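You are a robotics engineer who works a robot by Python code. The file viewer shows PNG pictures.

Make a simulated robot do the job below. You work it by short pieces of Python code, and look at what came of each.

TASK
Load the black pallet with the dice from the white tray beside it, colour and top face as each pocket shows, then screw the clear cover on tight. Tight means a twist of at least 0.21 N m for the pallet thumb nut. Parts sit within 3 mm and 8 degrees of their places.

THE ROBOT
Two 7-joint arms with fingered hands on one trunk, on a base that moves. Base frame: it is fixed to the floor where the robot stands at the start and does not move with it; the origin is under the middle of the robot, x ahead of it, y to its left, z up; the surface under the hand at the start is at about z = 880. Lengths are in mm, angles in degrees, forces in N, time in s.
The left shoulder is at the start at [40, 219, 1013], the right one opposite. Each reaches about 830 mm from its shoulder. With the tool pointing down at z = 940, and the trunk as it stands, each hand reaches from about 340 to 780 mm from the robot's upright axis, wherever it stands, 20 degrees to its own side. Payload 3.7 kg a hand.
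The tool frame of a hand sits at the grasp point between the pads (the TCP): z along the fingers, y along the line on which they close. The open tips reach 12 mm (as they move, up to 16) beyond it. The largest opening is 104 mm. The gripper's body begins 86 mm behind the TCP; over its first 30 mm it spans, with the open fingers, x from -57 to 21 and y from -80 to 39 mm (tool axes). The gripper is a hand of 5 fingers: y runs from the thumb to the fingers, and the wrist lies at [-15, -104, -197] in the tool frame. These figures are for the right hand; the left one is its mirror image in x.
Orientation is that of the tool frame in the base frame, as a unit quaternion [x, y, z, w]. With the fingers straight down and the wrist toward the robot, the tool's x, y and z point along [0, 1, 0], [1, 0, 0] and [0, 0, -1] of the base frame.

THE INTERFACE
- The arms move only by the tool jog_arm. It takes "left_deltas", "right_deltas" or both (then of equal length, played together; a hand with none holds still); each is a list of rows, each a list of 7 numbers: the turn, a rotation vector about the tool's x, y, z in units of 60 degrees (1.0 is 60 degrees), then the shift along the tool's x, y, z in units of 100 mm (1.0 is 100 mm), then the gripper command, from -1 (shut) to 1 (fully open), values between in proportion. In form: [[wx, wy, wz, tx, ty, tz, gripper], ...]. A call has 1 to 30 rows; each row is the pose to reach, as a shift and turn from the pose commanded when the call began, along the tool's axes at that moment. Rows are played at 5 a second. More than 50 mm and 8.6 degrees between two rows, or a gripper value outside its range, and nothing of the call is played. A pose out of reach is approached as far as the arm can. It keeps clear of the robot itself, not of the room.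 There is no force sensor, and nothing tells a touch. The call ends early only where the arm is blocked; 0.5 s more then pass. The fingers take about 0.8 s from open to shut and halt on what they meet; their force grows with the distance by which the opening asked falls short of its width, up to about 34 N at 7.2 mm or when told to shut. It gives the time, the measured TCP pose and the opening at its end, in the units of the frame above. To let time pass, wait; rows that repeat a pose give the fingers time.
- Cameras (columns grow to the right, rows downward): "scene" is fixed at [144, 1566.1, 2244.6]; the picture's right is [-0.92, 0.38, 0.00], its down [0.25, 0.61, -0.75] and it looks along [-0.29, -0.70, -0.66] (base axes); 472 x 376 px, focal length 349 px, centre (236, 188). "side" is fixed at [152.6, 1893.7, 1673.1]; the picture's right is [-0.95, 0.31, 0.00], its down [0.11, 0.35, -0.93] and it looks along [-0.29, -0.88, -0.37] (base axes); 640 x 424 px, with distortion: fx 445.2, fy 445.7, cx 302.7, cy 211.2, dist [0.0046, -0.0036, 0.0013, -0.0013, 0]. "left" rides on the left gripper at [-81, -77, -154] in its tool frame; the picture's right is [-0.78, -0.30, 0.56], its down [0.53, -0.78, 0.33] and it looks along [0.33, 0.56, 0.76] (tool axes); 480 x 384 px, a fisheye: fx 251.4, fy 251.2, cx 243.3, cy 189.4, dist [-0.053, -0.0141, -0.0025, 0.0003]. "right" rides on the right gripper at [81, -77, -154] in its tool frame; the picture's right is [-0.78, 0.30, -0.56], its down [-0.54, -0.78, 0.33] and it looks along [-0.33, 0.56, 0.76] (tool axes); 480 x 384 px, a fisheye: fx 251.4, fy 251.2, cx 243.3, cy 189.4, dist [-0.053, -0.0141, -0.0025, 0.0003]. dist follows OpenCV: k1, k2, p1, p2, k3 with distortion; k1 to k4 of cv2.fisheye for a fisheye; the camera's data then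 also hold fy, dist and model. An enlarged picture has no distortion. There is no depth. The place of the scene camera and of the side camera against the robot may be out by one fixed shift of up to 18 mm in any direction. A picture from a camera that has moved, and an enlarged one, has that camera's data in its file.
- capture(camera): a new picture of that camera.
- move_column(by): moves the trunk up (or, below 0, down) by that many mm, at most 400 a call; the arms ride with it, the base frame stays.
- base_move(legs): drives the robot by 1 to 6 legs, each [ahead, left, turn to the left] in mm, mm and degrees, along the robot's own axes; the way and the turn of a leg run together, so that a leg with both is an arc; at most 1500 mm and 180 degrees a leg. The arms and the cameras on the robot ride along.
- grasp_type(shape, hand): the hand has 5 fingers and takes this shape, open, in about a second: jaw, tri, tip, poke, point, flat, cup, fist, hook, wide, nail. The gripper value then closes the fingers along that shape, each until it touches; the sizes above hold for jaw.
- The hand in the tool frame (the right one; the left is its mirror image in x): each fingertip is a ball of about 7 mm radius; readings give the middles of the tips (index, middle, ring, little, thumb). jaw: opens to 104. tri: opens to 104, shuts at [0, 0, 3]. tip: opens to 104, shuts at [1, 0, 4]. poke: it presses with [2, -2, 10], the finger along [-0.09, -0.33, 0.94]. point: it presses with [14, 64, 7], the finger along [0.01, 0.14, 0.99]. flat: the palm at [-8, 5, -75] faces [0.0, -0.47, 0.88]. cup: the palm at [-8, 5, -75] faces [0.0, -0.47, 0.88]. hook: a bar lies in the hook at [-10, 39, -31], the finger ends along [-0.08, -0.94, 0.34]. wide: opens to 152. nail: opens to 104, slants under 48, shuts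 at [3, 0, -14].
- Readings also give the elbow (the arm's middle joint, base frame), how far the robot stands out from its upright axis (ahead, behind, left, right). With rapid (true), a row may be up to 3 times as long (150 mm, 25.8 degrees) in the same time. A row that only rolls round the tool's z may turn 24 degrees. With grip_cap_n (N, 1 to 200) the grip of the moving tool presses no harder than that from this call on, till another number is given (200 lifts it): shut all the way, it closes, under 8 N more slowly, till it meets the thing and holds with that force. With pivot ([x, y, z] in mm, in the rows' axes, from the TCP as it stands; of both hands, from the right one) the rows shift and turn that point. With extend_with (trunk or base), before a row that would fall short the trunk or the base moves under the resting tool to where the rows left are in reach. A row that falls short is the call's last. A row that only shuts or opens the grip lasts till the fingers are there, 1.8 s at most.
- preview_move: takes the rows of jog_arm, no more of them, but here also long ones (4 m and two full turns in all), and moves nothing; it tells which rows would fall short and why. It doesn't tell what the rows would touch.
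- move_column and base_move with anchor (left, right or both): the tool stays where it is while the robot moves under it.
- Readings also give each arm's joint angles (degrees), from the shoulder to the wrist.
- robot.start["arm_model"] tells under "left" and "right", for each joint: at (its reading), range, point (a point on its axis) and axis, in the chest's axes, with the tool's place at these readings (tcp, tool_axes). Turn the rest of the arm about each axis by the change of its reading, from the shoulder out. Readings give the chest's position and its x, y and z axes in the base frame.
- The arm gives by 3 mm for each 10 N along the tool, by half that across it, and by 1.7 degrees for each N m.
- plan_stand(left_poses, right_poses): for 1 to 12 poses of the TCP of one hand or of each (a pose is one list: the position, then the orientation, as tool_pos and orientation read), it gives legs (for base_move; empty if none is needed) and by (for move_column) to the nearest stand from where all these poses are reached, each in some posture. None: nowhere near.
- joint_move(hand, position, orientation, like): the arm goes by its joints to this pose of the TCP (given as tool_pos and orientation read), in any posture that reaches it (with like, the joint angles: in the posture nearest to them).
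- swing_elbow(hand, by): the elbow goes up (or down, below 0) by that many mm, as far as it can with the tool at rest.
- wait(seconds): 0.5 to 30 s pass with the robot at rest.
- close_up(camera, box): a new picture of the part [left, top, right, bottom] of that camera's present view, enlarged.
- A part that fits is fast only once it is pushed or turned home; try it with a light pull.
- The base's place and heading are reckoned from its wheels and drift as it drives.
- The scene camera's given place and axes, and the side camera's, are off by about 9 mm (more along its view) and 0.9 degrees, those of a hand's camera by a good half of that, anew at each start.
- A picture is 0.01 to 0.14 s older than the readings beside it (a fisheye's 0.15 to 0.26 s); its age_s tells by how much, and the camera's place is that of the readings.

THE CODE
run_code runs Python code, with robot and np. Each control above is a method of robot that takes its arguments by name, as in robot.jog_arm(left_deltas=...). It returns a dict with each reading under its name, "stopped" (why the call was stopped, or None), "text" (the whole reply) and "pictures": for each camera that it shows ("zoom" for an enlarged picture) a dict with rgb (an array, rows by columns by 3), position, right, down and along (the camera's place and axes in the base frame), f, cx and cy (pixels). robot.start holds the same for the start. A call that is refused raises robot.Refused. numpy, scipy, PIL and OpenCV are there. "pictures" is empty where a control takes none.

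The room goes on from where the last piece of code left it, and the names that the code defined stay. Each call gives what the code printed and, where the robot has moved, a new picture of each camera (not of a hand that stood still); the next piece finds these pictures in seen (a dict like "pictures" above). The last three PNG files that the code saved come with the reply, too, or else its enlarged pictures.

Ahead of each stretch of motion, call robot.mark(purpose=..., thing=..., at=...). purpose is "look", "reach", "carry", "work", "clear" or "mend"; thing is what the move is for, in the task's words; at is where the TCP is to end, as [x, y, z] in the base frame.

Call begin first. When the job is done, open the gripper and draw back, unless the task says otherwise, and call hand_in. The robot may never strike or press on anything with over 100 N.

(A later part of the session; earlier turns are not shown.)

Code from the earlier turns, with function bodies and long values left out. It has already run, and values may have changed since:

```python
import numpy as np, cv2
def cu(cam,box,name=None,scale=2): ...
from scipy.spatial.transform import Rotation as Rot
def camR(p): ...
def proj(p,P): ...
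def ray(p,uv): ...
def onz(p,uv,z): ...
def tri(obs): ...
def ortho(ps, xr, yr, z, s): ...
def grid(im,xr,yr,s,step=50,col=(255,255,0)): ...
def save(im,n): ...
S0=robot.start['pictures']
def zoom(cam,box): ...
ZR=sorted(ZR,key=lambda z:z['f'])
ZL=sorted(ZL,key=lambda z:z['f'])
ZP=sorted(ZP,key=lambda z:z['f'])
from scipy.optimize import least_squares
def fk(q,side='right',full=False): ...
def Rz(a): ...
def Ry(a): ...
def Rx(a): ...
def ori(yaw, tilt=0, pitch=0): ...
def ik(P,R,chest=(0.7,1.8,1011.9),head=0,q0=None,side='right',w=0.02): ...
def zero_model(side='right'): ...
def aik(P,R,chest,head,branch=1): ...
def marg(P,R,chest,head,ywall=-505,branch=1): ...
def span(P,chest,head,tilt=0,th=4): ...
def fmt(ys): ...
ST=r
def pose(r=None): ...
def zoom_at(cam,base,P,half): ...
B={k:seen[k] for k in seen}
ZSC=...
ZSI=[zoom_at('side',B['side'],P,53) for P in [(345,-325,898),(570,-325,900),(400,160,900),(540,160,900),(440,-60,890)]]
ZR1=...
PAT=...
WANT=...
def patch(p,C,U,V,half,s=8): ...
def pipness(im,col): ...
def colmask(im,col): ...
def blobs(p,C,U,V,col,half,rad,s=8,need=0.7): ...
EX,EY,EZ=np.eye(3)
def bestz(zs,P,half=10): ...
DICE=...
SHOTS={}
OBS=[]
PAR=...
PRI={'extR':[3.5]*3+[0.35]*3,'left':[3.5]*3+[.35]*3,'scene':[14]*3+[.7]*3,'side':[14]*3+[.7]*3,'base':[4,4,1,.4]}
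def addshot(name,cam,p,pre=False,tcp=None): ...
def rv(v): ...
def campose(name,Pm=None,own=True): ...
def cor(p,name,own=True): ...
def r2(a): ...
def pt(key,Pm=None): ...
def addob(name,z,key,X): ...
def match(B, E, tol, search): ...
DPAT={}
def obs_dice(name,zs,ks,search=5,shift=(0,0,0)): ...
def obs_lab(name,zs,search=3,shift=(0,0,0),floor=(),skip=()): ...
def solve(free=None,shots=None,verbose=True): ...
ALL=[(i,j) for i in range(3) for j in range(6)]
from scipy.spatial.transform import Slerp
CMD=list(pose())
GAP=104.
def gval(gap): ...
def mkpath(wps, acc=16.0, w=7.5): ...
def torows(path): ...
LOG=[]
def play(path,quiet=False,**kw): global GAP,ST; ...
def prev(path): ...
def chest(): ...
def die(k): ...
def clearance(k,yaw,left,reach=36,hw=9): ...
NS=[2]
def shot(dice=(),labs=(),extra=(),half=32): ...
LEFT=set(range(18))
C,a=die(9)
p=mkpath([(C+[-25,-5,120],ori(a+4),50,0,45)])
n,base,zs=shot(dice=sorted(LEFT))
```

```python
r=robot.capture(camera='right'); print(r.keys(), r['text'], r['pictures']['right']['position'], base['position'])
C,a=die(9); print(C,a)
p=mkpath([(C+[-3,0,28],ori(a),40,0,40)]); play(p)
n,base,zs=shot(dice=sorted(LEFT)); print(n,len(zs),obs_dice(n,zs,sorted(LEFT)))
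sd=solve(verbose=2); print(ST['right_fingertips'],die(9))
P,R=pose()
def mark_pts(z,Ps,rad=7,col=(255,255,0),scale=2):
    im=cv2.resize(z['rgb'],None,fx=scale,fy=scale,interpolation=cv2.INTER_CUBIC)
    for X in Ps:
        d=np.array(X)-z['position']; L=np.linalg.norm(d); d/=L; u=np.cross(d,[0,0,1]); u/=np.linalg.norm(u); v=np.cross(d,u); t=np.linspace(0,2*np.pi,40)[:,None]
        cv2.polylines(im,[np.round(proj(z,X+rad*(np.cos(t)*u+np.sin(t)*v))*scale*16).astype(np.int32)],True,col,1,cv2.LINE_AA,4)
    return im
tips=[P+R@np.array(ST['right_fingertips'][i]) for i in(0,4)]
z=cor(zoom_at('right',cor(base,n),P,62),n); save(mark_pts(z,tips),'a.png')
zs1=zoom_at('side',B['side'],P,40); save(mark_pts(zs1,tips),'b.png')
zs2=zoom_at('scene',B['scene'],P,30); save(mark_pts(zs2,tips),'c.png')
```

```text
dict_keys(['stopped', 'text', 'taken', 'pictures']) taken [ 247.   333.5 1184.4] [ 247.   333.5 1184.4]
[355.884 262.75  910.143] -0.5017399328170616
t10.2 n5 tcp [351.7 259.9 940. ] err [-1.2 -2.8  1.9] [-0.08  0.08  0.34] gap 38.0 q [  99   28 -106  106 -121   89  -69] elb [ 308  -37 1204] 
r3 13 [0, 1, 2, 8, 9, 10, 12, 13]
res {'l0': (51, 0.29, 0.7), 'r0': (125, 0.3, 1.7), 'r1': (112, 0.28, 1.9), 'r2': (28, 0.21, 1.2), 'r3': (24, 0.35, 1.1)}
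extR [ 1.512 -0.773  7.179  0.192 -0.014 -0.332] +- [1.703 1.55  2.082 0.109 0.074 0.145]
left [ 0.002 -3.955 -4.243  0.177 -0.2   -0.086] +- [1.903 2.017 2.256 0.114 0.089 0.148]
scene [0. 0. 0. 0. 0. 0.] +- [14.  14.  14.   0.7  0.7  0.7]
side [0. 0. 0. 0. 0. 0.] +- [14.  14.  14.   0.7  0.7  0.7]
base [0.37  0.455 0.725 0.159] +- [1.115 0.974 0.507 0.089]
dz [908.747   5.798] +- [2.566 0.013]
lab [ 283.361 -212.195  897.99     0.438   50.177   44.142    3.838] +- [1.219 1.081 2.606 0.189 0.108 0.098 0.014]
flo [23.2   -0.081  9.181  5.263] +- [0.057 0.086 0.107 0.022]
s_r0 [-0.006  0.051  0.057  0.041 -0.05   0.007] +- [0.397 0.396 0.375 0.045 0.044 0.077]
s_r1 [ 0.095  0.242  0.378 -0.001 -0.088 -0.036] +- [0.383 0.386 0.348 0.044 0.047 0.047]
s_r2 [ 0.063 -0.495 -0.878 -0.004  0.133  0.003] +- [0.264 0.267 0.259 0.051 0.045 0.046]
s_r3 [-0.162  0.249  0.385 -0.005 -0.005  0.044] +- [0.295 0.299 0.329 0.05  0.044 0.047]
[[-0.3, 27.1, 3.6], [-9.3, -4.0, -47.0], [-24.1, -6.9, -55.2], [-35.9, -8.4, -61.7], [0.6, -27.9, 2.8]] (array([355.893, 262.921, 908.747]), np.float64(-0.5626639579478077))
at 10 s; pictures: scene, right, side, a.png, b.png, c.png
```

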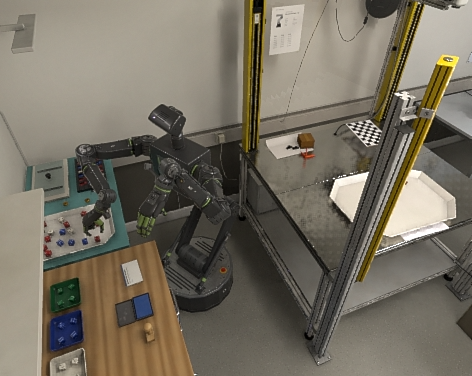

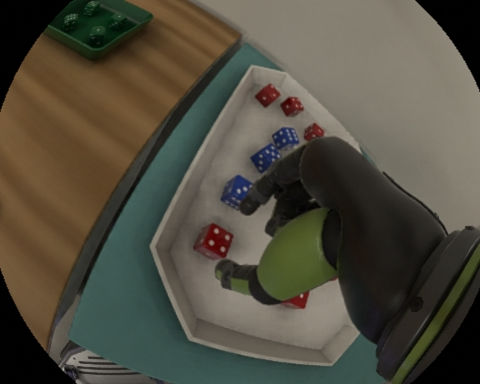

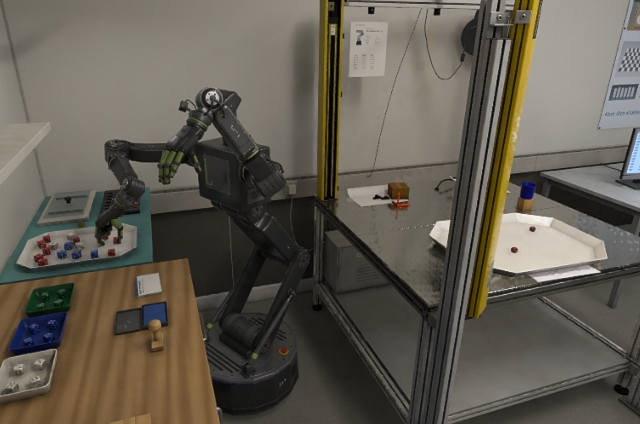

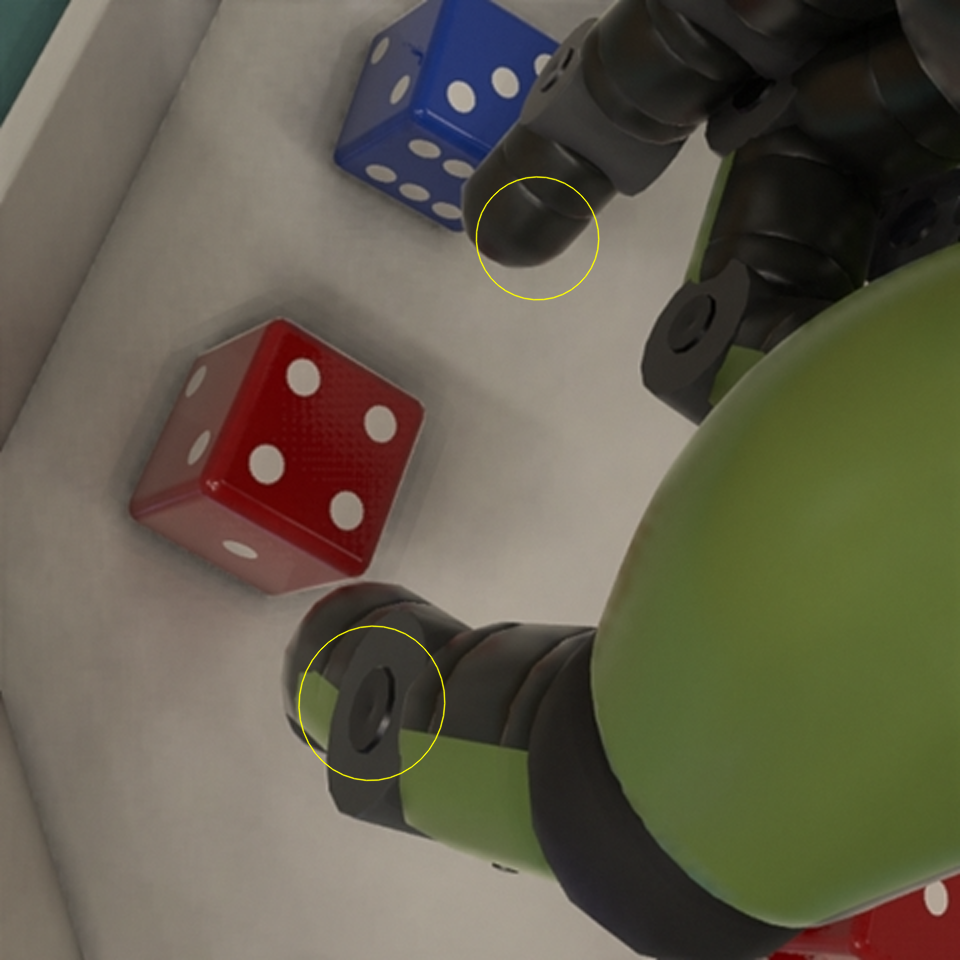

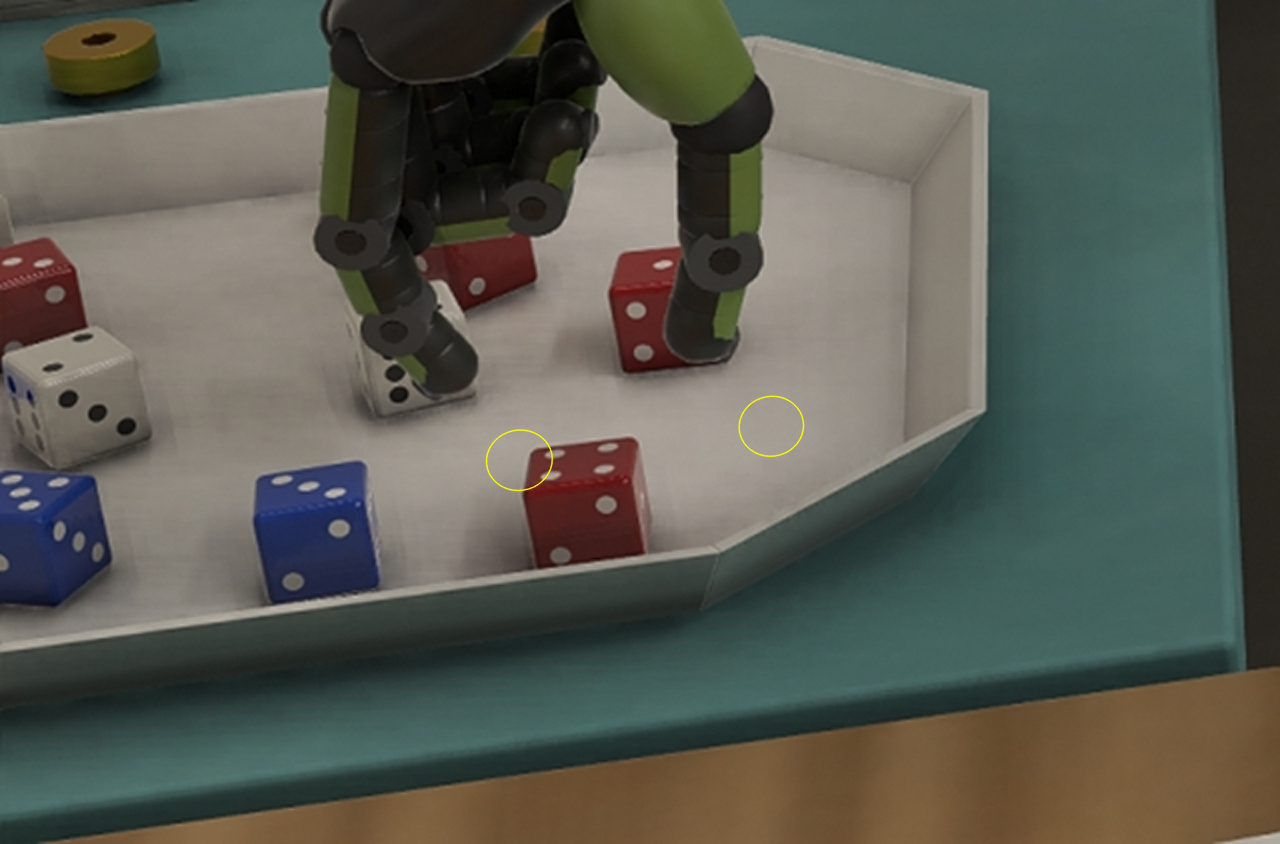

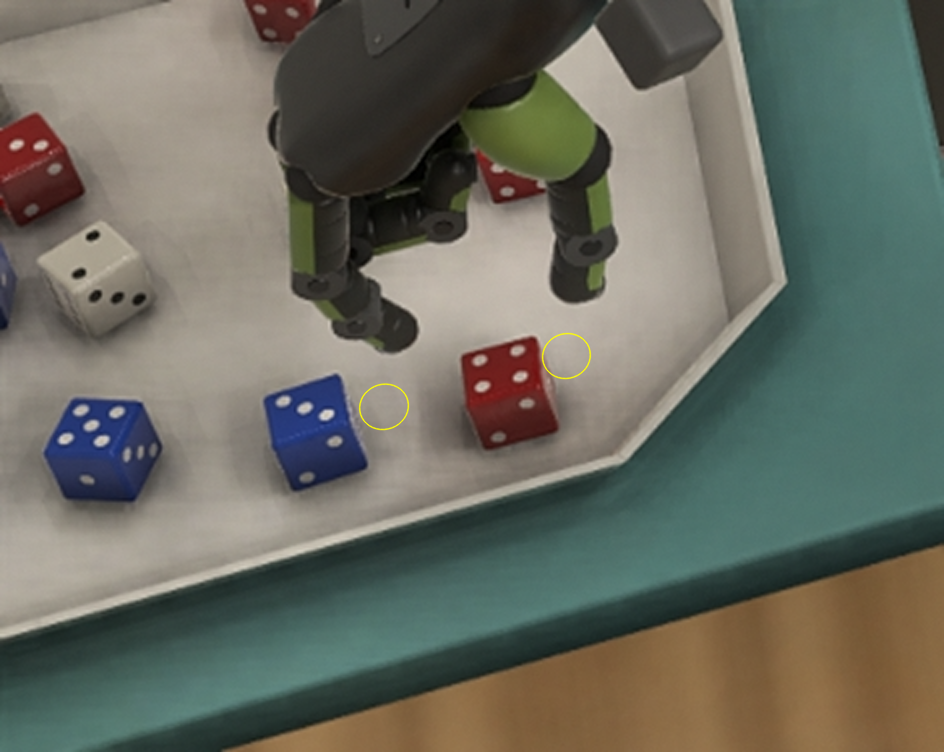

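```python
_pt=pt
def pt(key,Pm=None):
    Pm=Pm or PAR
    if key[0]=='t':
        s=SHOTS[key[1]]; nn=Pm['s_'+key[1]]; return s['tcp']+nn[:3]+rv(nn[3:])@s['Rt']@np.array(key[2])
    return _pt(key,Pm)
SHOTS['r3']['Rt']=pose()[1]
def addpix(name,z,key,uv,sig_mm,dist):
    d=camR(z)@ray(z,uv)[0]; OBS.append((name,key,d/np.linalg.norm(d),sig_mm/dist))
ti=('t','r3',(0.2,27.3,3.5)); tt=('t','r3',(0.3,-27.7,2.8))
addpix('r3',z,ti,(520/2,210/2),0.7,190); addpix('r3',z,tt,(365/2,660/2),1.0,170)
addpix('side',zs1,ti,(447/2,366/2),0.7,1800); addpix('side',zs1,tt,(697/2,333/2),0.8,1800)
addpix('scene',zs2,ti,(394/2,329/2),0.7,1800); addpix('scene',zs2,tt,(576/2,280/2),0.8,1800)
addpix('side',zs1,('d',9,(0,0)),(580/2,461/2),1,1800); addpix('scene',zs2,('d',9,(0,0)),(501/2,368/2),1,1800)
addpix('side',ZSI[0],('l',2,0,(0,0)),(486/2,263/2+100),1,2200); addpix('side',ZSI[0],('l',0,5,(0,0)),(769/2,54/2+100),1,2400)
addpix('scene',ZSC[0],('l',2,0,(0,0)),(375/1.7,399/1.7),1,2200); addpix('scene',ZSC[0],('l',0,5,(0,0)),(518/1.7,150/1.7),1,2400)
sd=solve(verbose=0)
print(obs_dice('scene',ZSC+[zs2],range(18),search=4),obs_dice('side',ZSI+[zs1],range(18),search=4))
print(obs_lab('scene',ZSC),obs_lab('side',ZSI))
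sd=solve(verbose=2); print(die(9))
tips=[pt(ti),pt(tt)]
save(mark_pts(cor(z,'r3'),tips),'a.png'); save(mark_pts(cor(zs1,'side'),tips),'b.png'); save(mark_pts(cor(zs2,'scene'),tips),'c.png')
```

```text
[0, 2, 5, 7, 9, 10, 11, 12, 13, 14, 15, 16] [0, 1, 2, 3, 4, 5, 8, 9, 10, 11, 12, 13, 14, 15, 16]
[('l', 0, 0, 4), ('l', 0, 1, 2), ('l', 0, 2, 6), ('l', 0, 3, 1), ('l', 0, 4, 3), ('l', 0, 5, 3), ('l', 1, 0, 3), ('l', 1, 1, 5), ('l', 1, 2, 6), ('l', 1, 3, 2), ('l', 1, 4, 2), ('l', 1, 5, 1), ('l', 2, 0, 1), ('l', 2, 1, 3), ('l', 2, 2, 2), ('l', 2, 3, 5), ('l', 2, 4, 3), ('l', 2, 5, 6)] [('l', 0, 0, 4), ('l', 0, 1, 2), ('l', 0, 2, 6), ('l', 0, 3, 1), ('l', 0, 4, 5), ('l', 0, 5, 3), ('l', 1, 0, 3), ('l', 1, 1, 5), ('l', 1, 2, 6), ('l', 1, 3, 2), ('l', 1, 4, 4), ('l', 1, 5, 1), ('l', 2, 0, 1), ('l', 2, 1, 3), ('l', 2, 2, 2), ('l', 2, 3, 5), ('l', 2, 4, 6), ('l', 2, 5, 6)]
res {'l0': (51, 0.29, 0.6), 'r0': (125, 0.31, 1.8), 'r1': (112, 0.31, 1.5), 'r2': (28, 0.24, 1.1), 'r3': (26, 0.36, 1.4), 'scene': (101, 0.37, 4.6), 'side': (111, 0.23, 0.9)}
extR [ 2.437  1.514  6.823  0.192 -0.034 -0.359] +- [0.401 0.549 0.876 0.083 0.06  0.107]
left [ 1.937 -3.505 -5.817  0.158 -0.154 -0.106] +- [1.129 1.017 0.809 0.091 0.077 0.117]
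scene [15.656  3.356  1.265 -0.279 -0.665 -0.887] +- [3.286 1.659 3.338 0.034 0.103 0.093]
side [13.281  1.18   9.072 -0.598 -0.021 -0.275] +- [3.891 1.069 3.326 0.022 0.123 0.056]
base [0.759 0.547 0.48  0.174] +- [0.847 0.892 0.485 0.087]
dz [909.177   5.788] +- [0.672 0.011]
lab [ 282.109 -213.275  898.733    0.477   50.061   44.031    3.831] +- [1.076 0.912 0.7   0.132 0.089 0.081 0.013]
flo [23.146 -0.085  9.173  5.252] +- [0.05  0.085 0.106 0.021]
s_r0 [ 0.021  0.075  0.018  0.05  -0.058  0.002] +- [0.396 0.396 0.373 0.045 0.044 0.076]
s_r1 [-0.329  0.612  0.274  0.007 -0.07  -0.02 ] +- [0.33  0.338 0.326 0.044 0.046 0.046]
s_r2 [ 0.266 -0.616 -0.86  -0.015  0.134  0.   ] +- [0.251 0.257 0.257 0.05  0.045 0.046]
s_r3 [ 0.079 -0.004  0.516 -0.016 -0.01   0.04 ] +- [0.272 0.277 0.31  0.05  0.044 0.046]
(array([354.28 , 261.005, 909.177]), np.float64(-0.5339134299390415))
at 10 s; pictures: a.png, b.png, c.png
```

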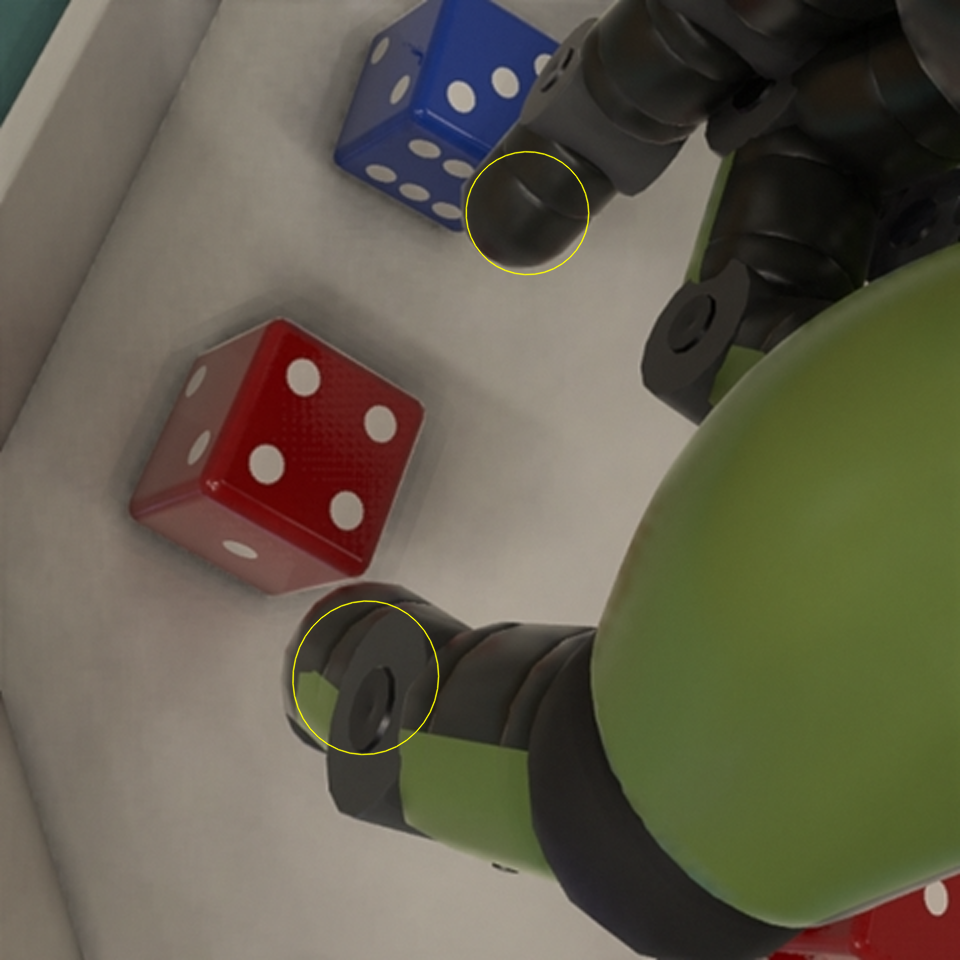

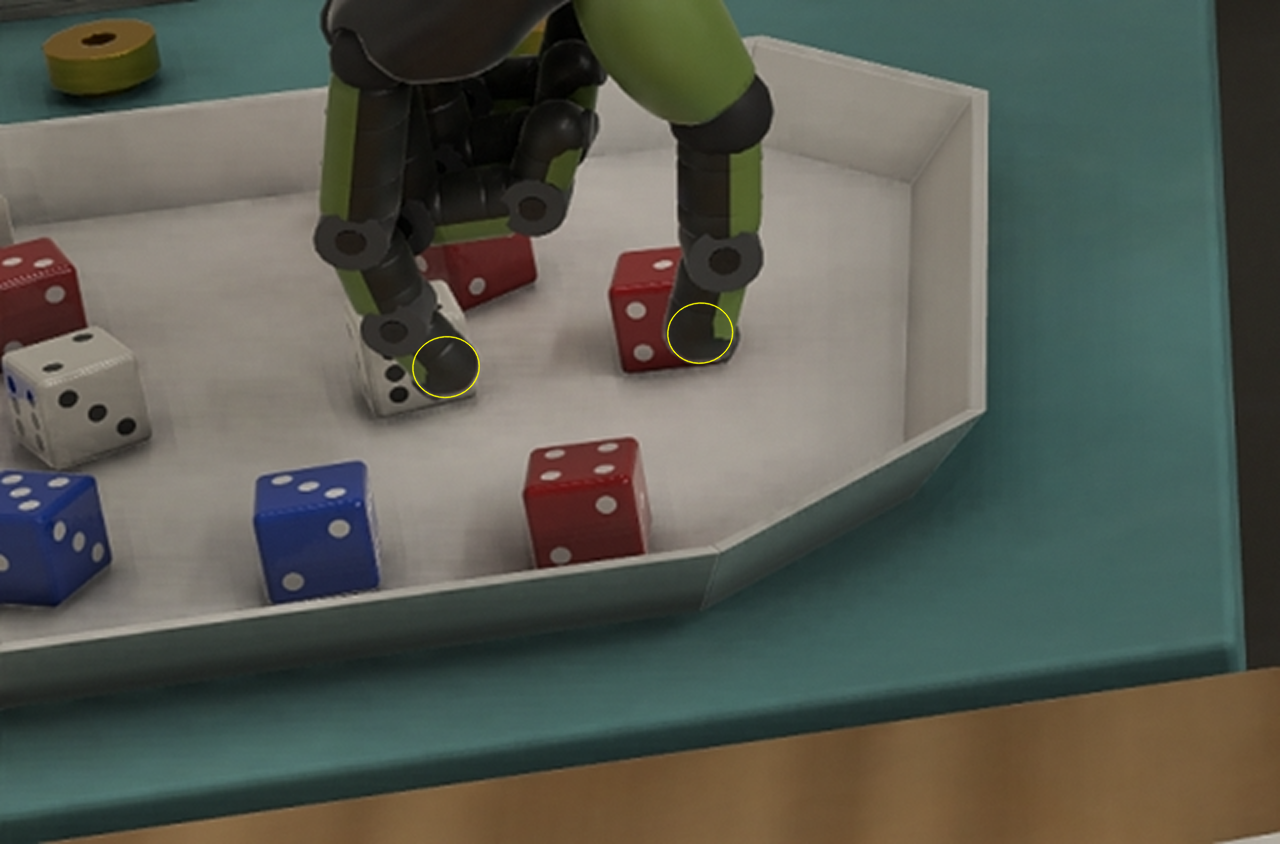

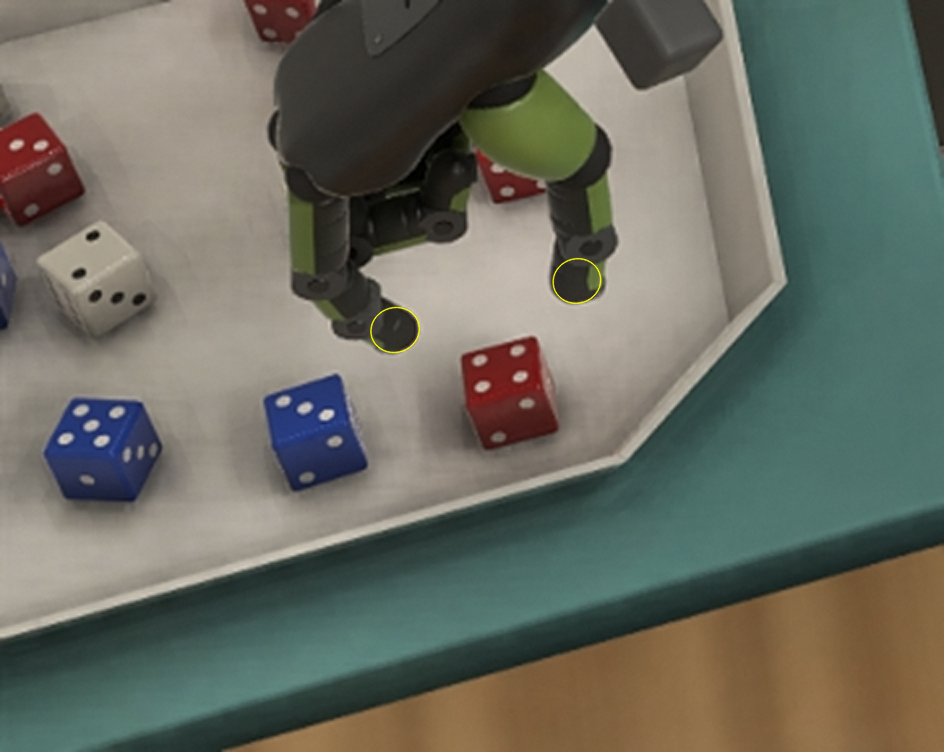

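```python
def actual(name=None):
    P,R=pose()
    if name: nn=PAR['s_'+name]; return P+nn[:3],rv(nn[3:])@R
    return P,R
ERR=[np.zeros(3),np.eye(3)]
def sync(name=None):
    P,R=actual(name); ERR[0]=P-CMD[0]; ERR[1]=R@CMD[1].T
def W(P,R,gap,blend=0,v=45): return (np.array(P,float)-ERR[0],ERR[1].T@R,gap,blend,v)
def hold(gap,n=1): return [(CMD[0].copy(),CMD[1].copy(),gap)]*n
BALL=np.array([0.3,-0.2,3.2])
sync('r3')
C,a=die(9); R=ori(a); G=C+[0,0,-8]-R@BALL; print(G)
p=mkpath([W(G+[0,0,14],R,34,8,20),W(G,R,34,0,10)]); play(p)
zA=zoom_at('side',B['side'],G,40); save(cv2.resize(zA['rgb'],None,fx=2,fy=2,interpolation=cv2.INTER_CUBIC),'b.png')
play(hold(0,1),grip_cap_n=10); print(ST['right_fingertips'])
n,base,zs=shot(dice=[9,13,12,10,0,1]); print(obs_dice(n,zs,[13,12,10,0,1])); sd=solve(free=['s_'+n],shots=[n],verbose=2)
save(cv2.resize(zs[0]['rgb'],None,fx=2,fy=2,interpolation=cv2.INTER_CUBIC),'a.png')
zA=zoom_at('side',B['side'],G,40); save(cv2.resize(zA['rgb'],None,fx=2,fy=2,interpolation=cv2.INTER_CUBIC),'c.png')
```

```text
[354.477 260.703 904.377]
t11.5 n4 tcp [356.9 262.9 904.7] err [ 1.3 -0.7  2.7] [0.07 0.23 0.19] gap 34.0 q [  95   27 -108  104 -125   87  -67] elb [ 308  -33 1183] 
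t13.0 n1 tcp [356.8 263.  904.9] err [ 1.2 -0.6  2.9] [0.07 0.23 0.19] gap 18.8 q [  95   27 -108  104 -125   87  -67] elb [ 308  -33 1183] 
[[-0.7, 15.8, 3.6], [-7.9, -4.2, -52.8], [-24.5, -7.0, -61.4], [-35.7, -6.5, -67.4], [0.4, -17.2, 3.4]]
[12, 10, 0, 1]
res {'r4': (17, 0.36, 1.6)}
s_r4 [ 0.239  0.134  0.011  0.003 -0.042 -0.019] +- [0.156 0.118 0.169 0.046 0.027 0.02 ]
at 13 s; pictures: scene, right, side, b.png, a.png, c.png
```

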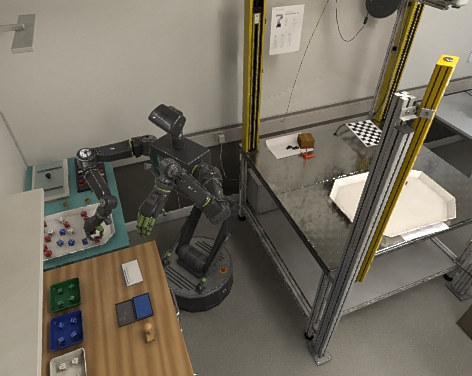

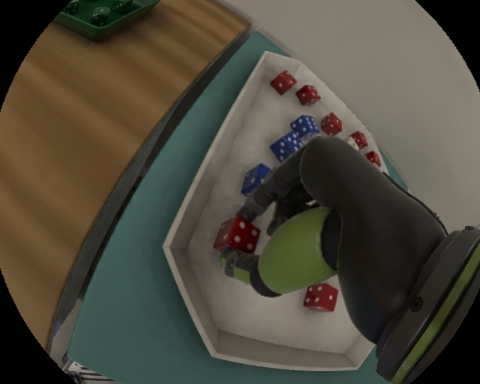

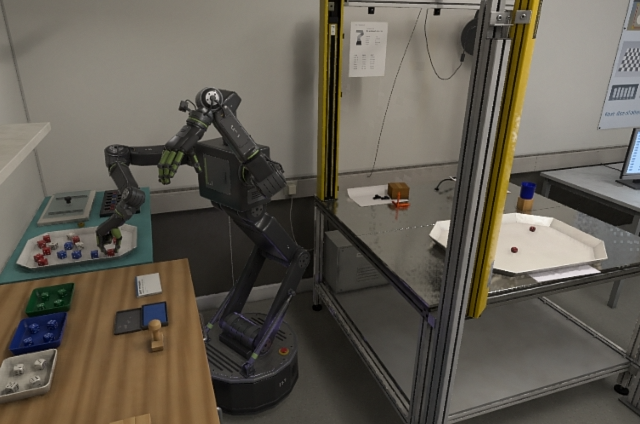

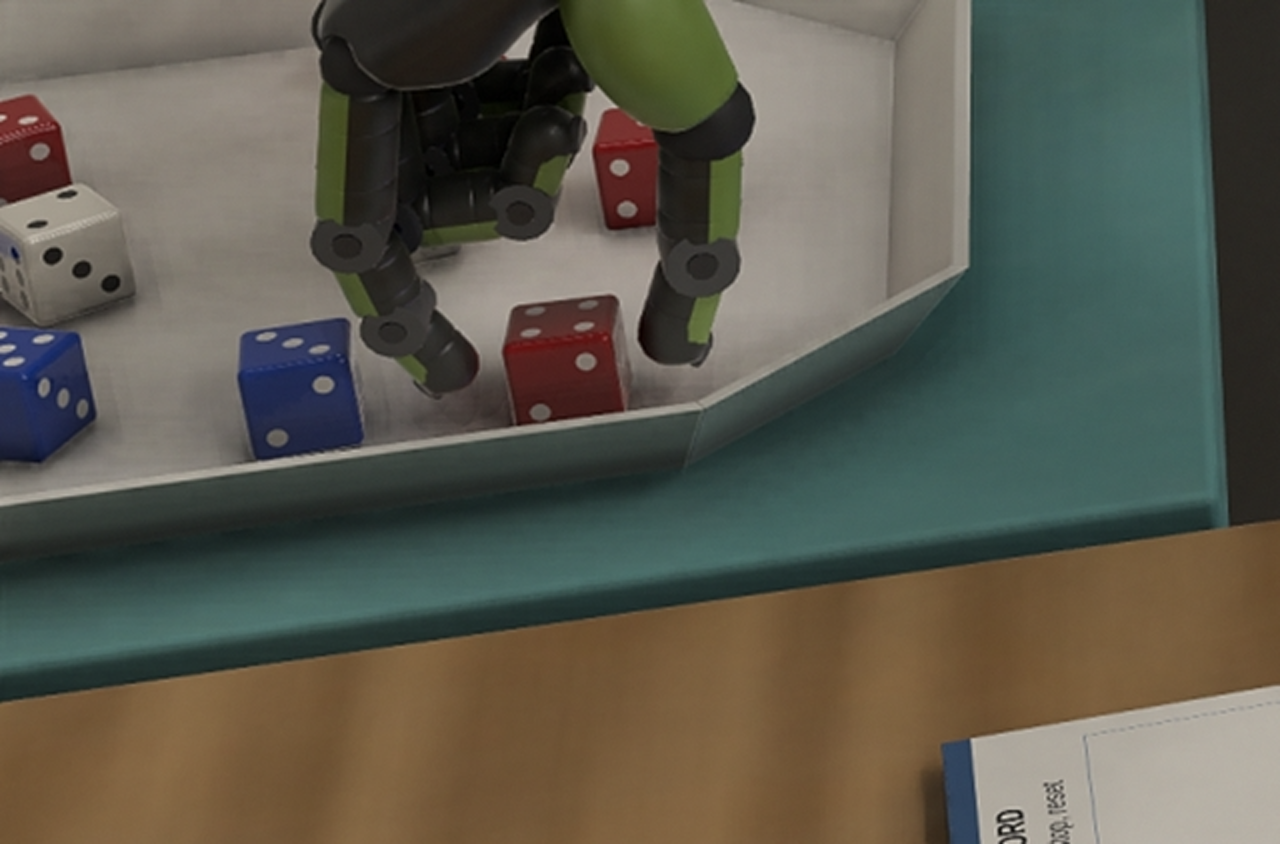

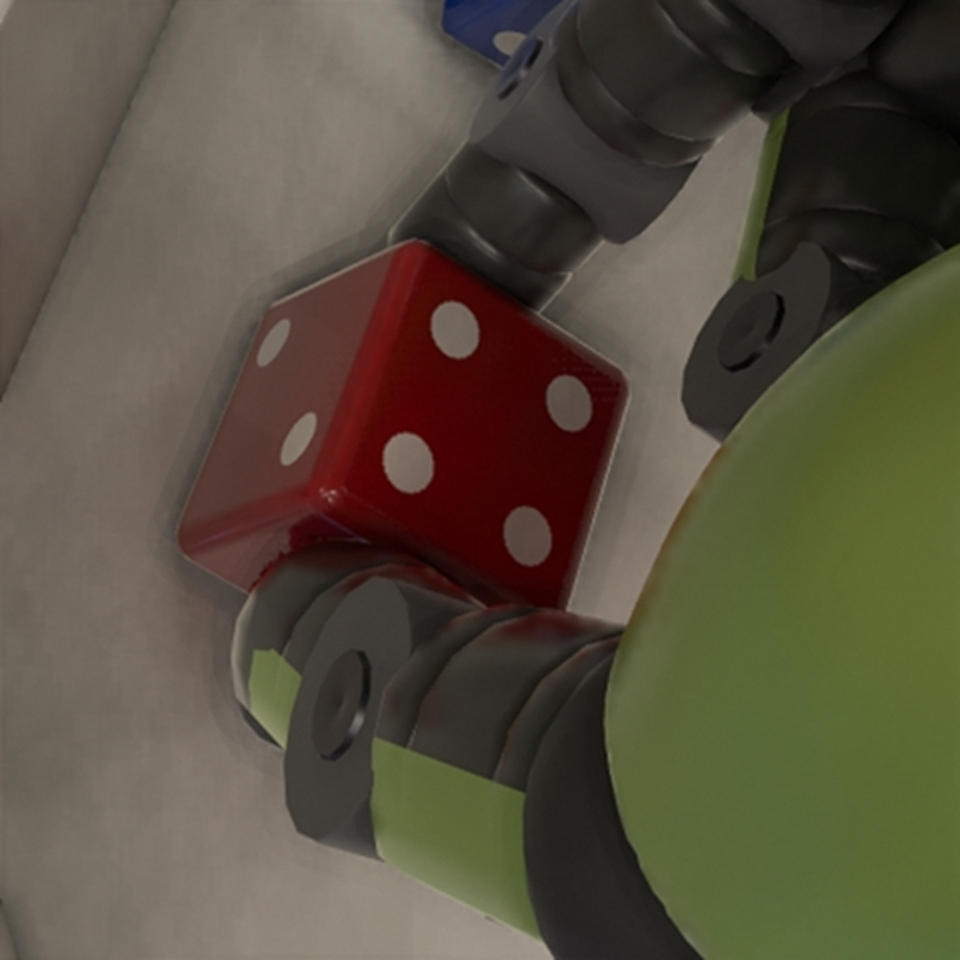

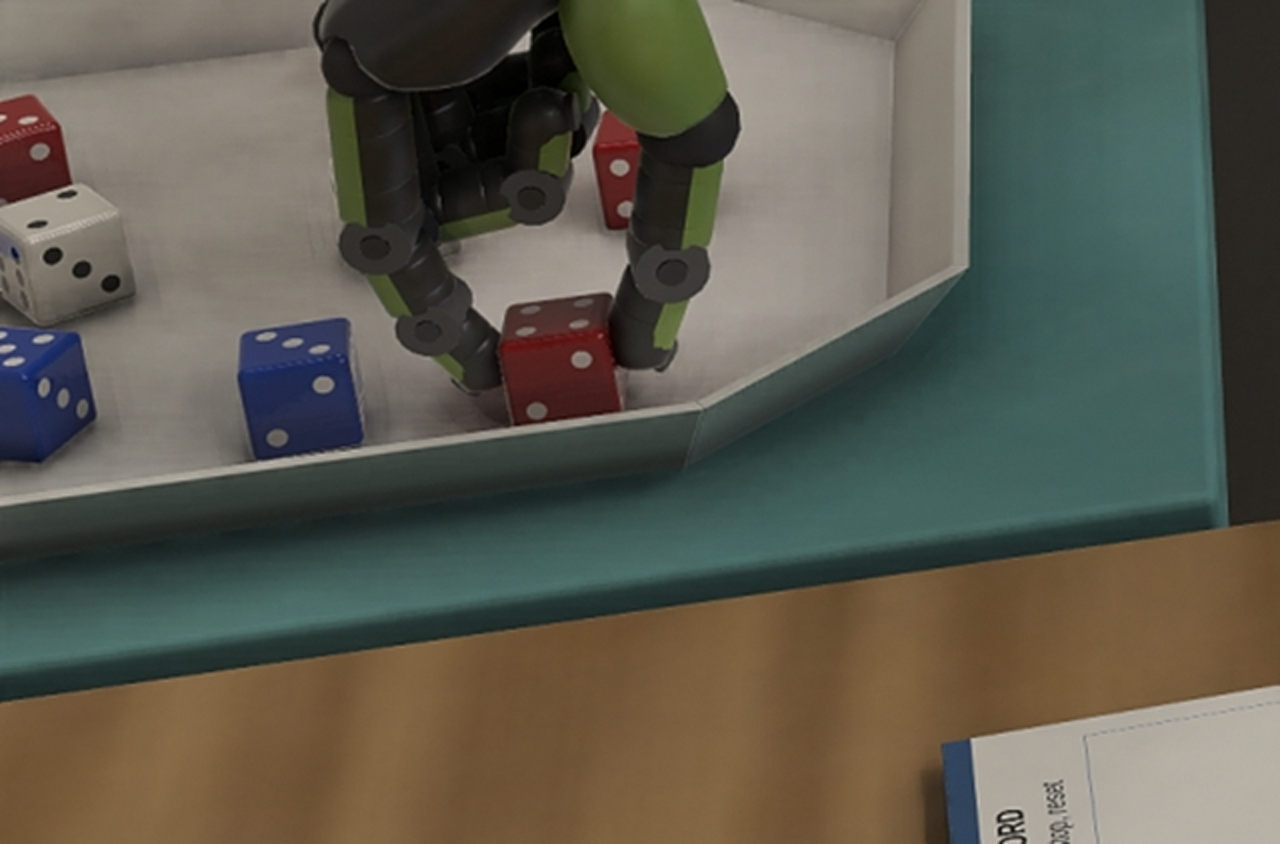

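```python
HD=[12.0]
def die_pnp(views,C,Rd,col,search=3.0,sigp=(2,2,2),sigr=4,freeh=False,verbose=True,minc=0.22):
    """views: corrected pictures; C centre, Rd axes (columns). Returns refined C,Rd"""
    C0=np.array(C,float); Rd0=Rd.copy(); x=np.zeros(7); d=PAR['dz'][1]; info=[]
    for it,tol in enumerate((search,1.3)):
        C=C0+x[:3]; Rd=rv(x[3:6])@Rd0; h=HD[0]+x[6]; ob=[]; info=[]
        for z in views:
            for ax in range(3):
                for sg in(1,-1):
                    N=Rd[:,ax]*sg; F=C+N*h; v=z['position']-F; L=np.linalg.norm(v); cs=N@v/L
                    if cs<minc: continue
                    U,V=Rd[:,(ax+1)%3],Rd[:,(ax+2)%3]; bl=blobs(z,F,U,V,col,12.5+tol,2.25); k=0
                    for b in bl:
                        g=np.clip(np.round(np.array(b[:2])/d),-1,1)
                        if np.linalg.norm(b[:2]-g*d)>tol/max(cs,0.5)*0.8 or not 1.95<b[2]<2.55: continue
                        X=F+U*b[0]+V*b[1]; r_=X-z['position']; ob.append((z['position'],r_/np.linalg.norm(r_),ax,sg,g,max(0.05,0.3*L/z['f']))); k+=1
                    info.append(('+-'[sg<0]+'xyz'[ax],k))
        def f(x):
            C=C0+x[:3]; Rd=rv(x[3:6])@Rd0; h=HD[0]+x[6]; r=[]
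            for o,dr,ax,sg,g,s in ob:
                X=C+Rd[:,ax]*sg*h+Rd[:,(ax+1)%3]*g[0]*d+Rd[:,(ax+2)%3]*g[1]*d; r+=list(np.cross(X-o,dr)/s)
            sp=x[:3]/np.array(sigp) if np.ndim(sigp)==1 else sigp@x[:3]
            return np.r_[r,sp,x[3:6]/sigr,x[6]/(1 if freeh else 1e-3)]
        s=least_squares(f,x,loss='soft_l1',f_scale=2.); x=s.x
    sd=np.sqrt(np.diag(np.linalg.inv(s.jac.T@s.jac)))
    if verbose: print(' pnp',info,'dC',x[:3].round(2),'+-',sd[:3].round(2),'dR',x[3:6].round(1),'+-',sd[3:6].round(1),'h %.2f'%(HD[0]+x[6]),'rms %.2f'%np.sqrt(np.mean(s.fun[:-7]**2) if len(ob) else -1))
    return C0+x[:3],rv(x[3:6])@Rd0,len(ob),sd
def draw_die(z,C,Rd,im=None,scale=2,col=(0,255,255)):
    if im is None: im=cv2.resize(z['rgb'],None,fx=scale,fy=scale,interpolation=cv2.INTER_CUBIC)
    S=np.array([(a,b,c) for a in(-1,1) for b in(-1,1) for c in(-1,1)]); uv=np.round(proj(z,C+S@Rd.T*HD[0])*scale*16).astype(int)
    for i in range(8):
        for j in range(i):
            if np.abs(S[i]-S[j]).sum()==2: cv2.line(im,tuple(map(int,uv[i])),tuple(map(int,uv[j])),col,1,cv2.LINE_AA,4)
    return im
C,a=die(9); zc=cor(zs[0],n)
Cd,Rd,_,_=die_pnp([zc],C+[1,0,-12],Rz(a),'r',freeh=True)
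Cd,Rd,_,_=die_pnp([zc,cor(zA,'side')],C+[1,0,-12],Rz(a),'r',freeh=True)
P,R=actual(n); print(Cd,R.T@(Cd-P))
save(draw_die(zc,Cd,Rd),'a.png')
for k in (13,12,10):
    C,a=die(k); die_pnp([cor(bestz([cor(z,n) for z in zs],C,14) or zs[0],n),cor(bestz(ZL,C,14),'l0'),cor(bestz(ZR,C,14),'r0')],C+[0,0,-12],Rz(a),DICE[k][0],freeh=True)
```

```text
pnp [('-x', 0), ('+y', 1), ('+z', 4)] dC [ 0.92 -0.23  0.16] +- [0.34 0.37 0.61] dR [ 0.4  0.8 -0.5] +- [0.5 0.5 0.2] h 12.01 rms 0.05
 pnp [('-x', 0), ('+y', 1), ('+z', 4), ('+y', 2), ('+z', 0)] dC [ 0.68 -0.    0.55] +- [0.1  0.11 0.14] dR [ 0.5  1.1 -0.5] +- [0.4 0.4 0.2] h 11.99 rms 0.26
[355.963 261.    897.731] [-2.169 -1.033  7.176]
 pnp [('-x', 0), ('+y', 0), ('+z', 0), ('+z', 3), ('-x', 0), ('-y', 0), ('+z', 3)] dC [-0.01  0.01 -0.04] +- [0.63 0.67 0.94] dR [-0.  -0.  -0.1] +- [3.2 3.  0.6] h 11.99 rms 0.03
 pnp [('-x', 3), ('+z', 5), ('+z', 5), ('-y', 2), ('+z', 5)] dC [ 0.    0.03 -0.  ] +- [0.06 0.05 0.04] dR [ 0.1 -0.1  0. ] +- [0.2 0.2 0.2] h 12.01 rms 0.31
 pnp [('-x', 0), ('+y', 4), ('+z', 6), ('+y', 0), ('+z', 6), ('-x', 4), ('+z', 6)] dC [ 0.04 -0.01 -0.03] +- [0.05 0.04 0.04] dR [ 0.  -0.1 -0. ] +- [0.2 0.2 0.2] h 12.03 rms 0.15
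at 13 s; pictures: a.png
```

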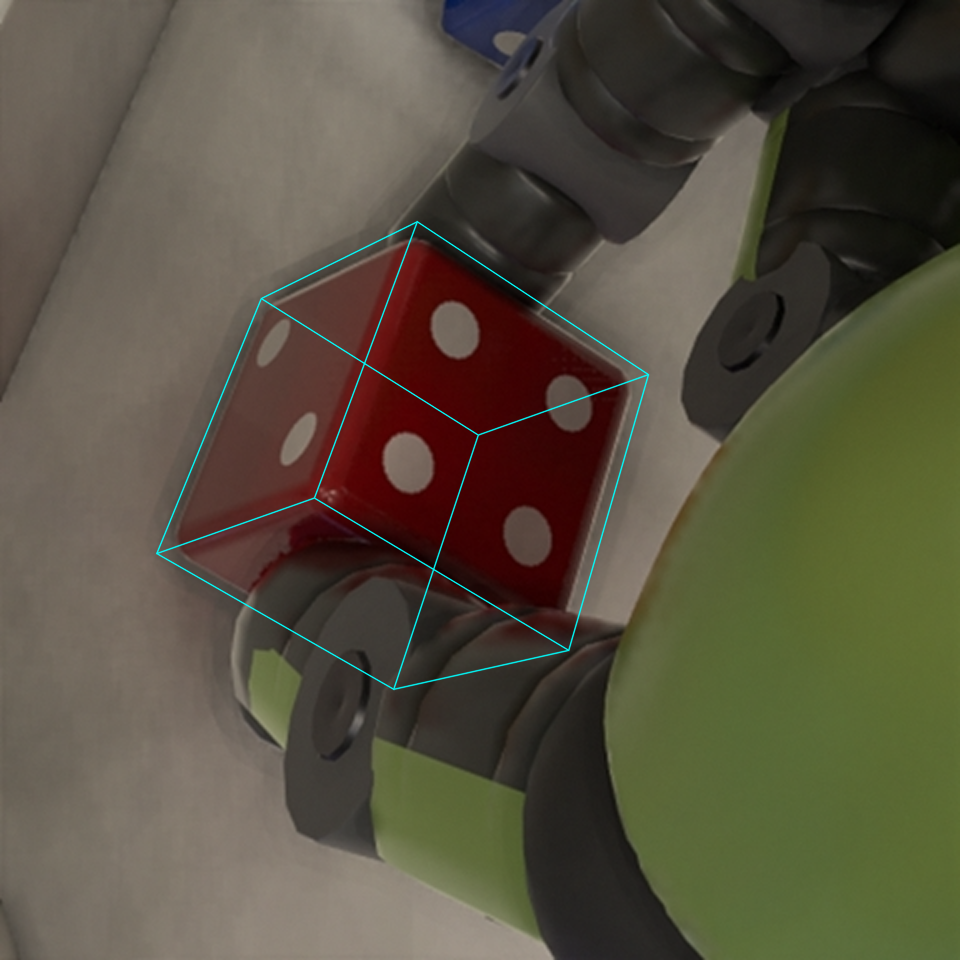

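```python
def pocket(i,j):
    X=pt(('f',i,j,(0,0))); return X,PAR['lab'][3]
HOLD={}
def set_hold(Cd,Rd,name):
    P,R=actual(name); HOLD['c']=R.T@(Cd-P); HOLD['R']=R.T@Rd
def tool_for(Cd,Rd):
    R=Rd@HOLD['R'].T; return Cd-R@HOLD['c'],R
C,a=die(9)
Cd,Rd,_,_=die_pnp([zc,cor(zA,'side')],C+[1,0,-12],Rz(a),'r',sigr=1); set_hold(Cd,Rd,n); sync(n)
LEFT.discard(9)
F,ya=pocket(0,0); Pt,Rt=tool_for(np.r_[F[:2],PAR['lab'][2]+18],Rz(ya)); print(F,Pt)
robot.mark(purpose='carry',thing='red 4 die to its pocket in the black pallet',at=list(Pt-[0,0,14]))
P,R=actual(n)
p=mkpath([W(np.r_[P[:2],978],R,0,45,30),W(np.r_[Pt[:2],978],Rt,0,35,47),W(Pt,Rt,0,0,20)]); print(len(p),prev(p)); play(p)
P,R=pose(); Cg=P+R@HOLD['c']
n,base,zs=shot(extra=[Cg]+[pt(('l',i,j,(0,0))) for i,j in ALL]); print(len(zs),obs_lab(n,zs,search=3.5,floor=[k for k in ALL if k!=(0,0)]))
sd=solve(verbose=2)
P,R=actual(n); zc=cor(zs[0],n); zS=cor(zoom_at('side',B['side'],Cg,40),'side'); zC=cor(zoom_at('scene',B['scene'],Cg,30),'scene')
Cd,Rd,_,_=die_pnp([zc],P+R@HOLD['c'],R@HOLD['R'],'r')
Cd,Rd,_,_=die_pnp([zc,zS,zC],P+R@HOLD['c'],R@HOLD['R'],'r')
print(Cd,pocket(0,0),Rot.from_matrix(Rd).as_rotvec(degrees=True))
z=cor(zoom_at('right',cor(base,n),Cd,62),n)
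save(draw_die(z,pocket(0,0)[0]+[0,0,PAR['flo'][2]-12],Rz(ya),draw_die(z,Cd,Rd),col=(255,255,0)),'a.png'); save(draw_die(zS,Cd,Rd),'b.png')
```

```text
pnp [('-x', 0), ('+y', 1), ('+z', 4), ('+y', 2), ('+z', 0)] dC [ 0.7  -0.    0.55] +- [0.1  0.1  0.14] dR [ 0.5  1.  -0.5] +- [0.4 0.3 0.2] h 12.00 rms 0.28
[ 305.255 -213.167  889.56 ] [ 306.13  -210.948  923.915]
17 right hand would fall short: row 10, 11, 12 (row 10: joint 4 at its end (1 is at the shoulder); short by 22.0 mm and 0.0 degrees; another posture of the arm reaches the last pose; with extend_with the robot looks for a place from which the rows are in reach)
right fingertips at the last pose, as now bent (base frame): [[322.0, -212.0, 919.0], [301.0, -221.0, 976.0], [298.0, -237.0, 984.0], [298.0, -248.0, 990.0], [289.0, -212.0, 919.0]]
t16.1 n17 tcp [327.7 -40.  975.8] err [ 23.  170.5  54.8] [ 0.38  0.57 -0.76] gap 18.7 q [ 110   94 -106  144 -125   86  -99] elb [ 151 -338 1156] 
time: 16.1
left_tool_pos: [94.5, 635.5, 1288.1]
left_orientation: [0.499, 0.867, -0.001, 0.0]
left_finger_gap: 103.8
left_shape: jaw
left_fingertips: [[-5.7, 57.7, 3.0], [10.7, 59.3, 4.2], [28.9, 60.2, 0.3], [43.9, 56.4, -18.7], [0.9, -58.2, 1.9]]
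left_joint angles: [107.1, 49.3, -47.2, 83.6, 72.7, -115.1, 25.6]
left_elbow: [-164.6, 617.7, 1242.1]
right_tool_pos: [327.7, -40.0, 975.8]
right_orientation: [0.708, 0.706, 0.003, 0.003]
right_finger_gap: 18.7
right_shape: tip
right_fingertips: [[-0.7, 15.8, 3.6], [-9.0, -2.5, -58.1], [-24.9, -4.8, -66.1], [-37.2, -4.8, -71.4], [0.4, -17.2, 3.4]]
right_joint angles: [109.5, 93.7, -106.3, 143.8, -125.1, 86.5, -99.4]
right_elbow: [150.7, -338.4, 1156.5]
right hand out of reach, approached as far as the arm can: row 10 (row 10: joint 4 at its end (1 is at the shoulder); short by 12.0 mm and 0.0 degrees)
right joints allow a turn about the tool's z of: [290.0, -50.0]
trunk travel left (down, up): [-400.0, 71.0]
robot x, y, heading: [-152.1, 102.9, 30.0]
stands out: [554.0, 344.0, 525.0, 604.0]
chest position: [-150.1, 105.7, 1163.4]
chest axes: [[0.866, 0.5, -0.001], [-0.5, 0.866, 0.0003], [0.001, 0.0003, 1.0]]
Traceback (most recent call last):
  File "code23", line 15, in <module>
    p=mkpath([W(np.r_[P[:2],978],R,0,45,30),W(np.r_[Pt[:2],978],Rt,0,35,47),W(Pt,Rt,0,0,20)]); print(len(p),prev(p)); play(p)
                                                                                                                      ~~~~^^^
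  File "code17", line 37, in play
    print(r['text']); CMD[0],CMD[1]=P,R; raise RuntimeError('stopped')
                                         ^^^^^^^^^^^^^^^^^^^^^^^^^^^^^
RuntimeError: stopped
at 16 s; pictures: scene, right, side
```

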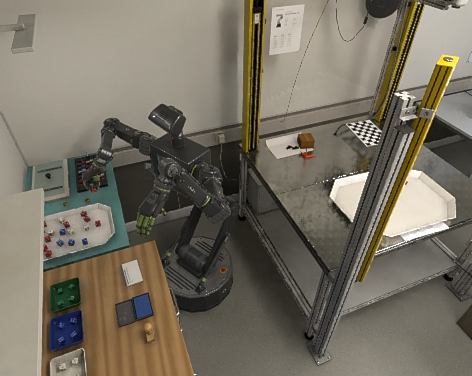

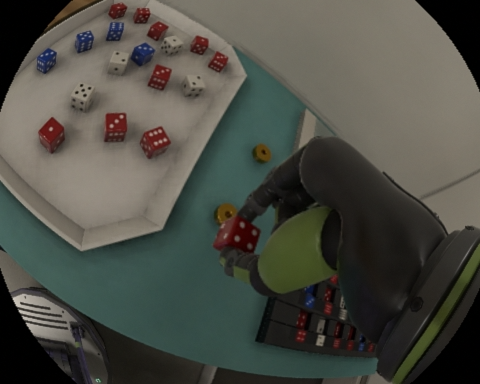

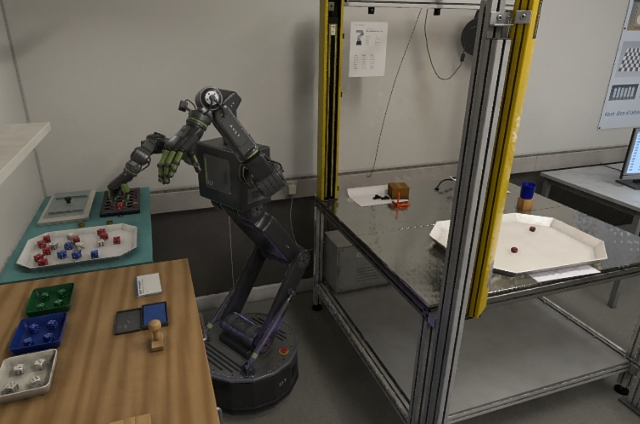

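```python
import re,ast
def prevtips(row):
    t=robot.preview_move(right_deltas=[row])['text']; return np.array(ast.literal_eval(re.search(r'\(base frame\): (\[\[.*\]\])',t).group(1)))
t0=prevtips([0,0,0,0,0,0,-1.]); P,R=pose(); ft=np.array(ST['right_fingertips']); print(t0-(P+ft@R.T))
for ax in range(3):
    row=[0,0,0,0,0,0,-1.]; row[3+ax]=30.
    try: print((prevtips(row)-t0).mean(0)/3000,R[:,ax])
    except Exception as e: print(e)
print(robot.preview_move(right_deltas=[[0,0,0,0,0,0,-1.]]))
```

```text
[[-1.528  3.745  1.666]
 [-2.682  2.992  1.123]
 [-2.269  2.886  1.143]
 [-2.189  3.185  0.844]
 [-1.531  2.551  1.746]]
30.0 is not a number from -15 to 15
30.0 is not a number from -15 to 15
30.0 is not a number from -15 to 15
{'stopped': None, 'text': 'every row is in reach\nright fingertips at the last pose, as now bent (base frame): [[342.0, -37.0, 974.0], [322.0, -46.0, 1035.0], [320.0, -62.0, 1043.0], [320.0, -74.0, 1048.0], [309.0, -37.0, 974.0]]', 'every row is in reach': '', 'right fingertips at the last pose, as now bent (base frame)': [[342.0, -37.0, 974.0], [322.0, -46.0, 1035.0], [320.0, -62.0, 1043.0], [320.0, -74.0, 1048.0], [309.0, -37.0, 974.0]], 'pictures': {}}
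at 16 s; pictures: scene, side
```

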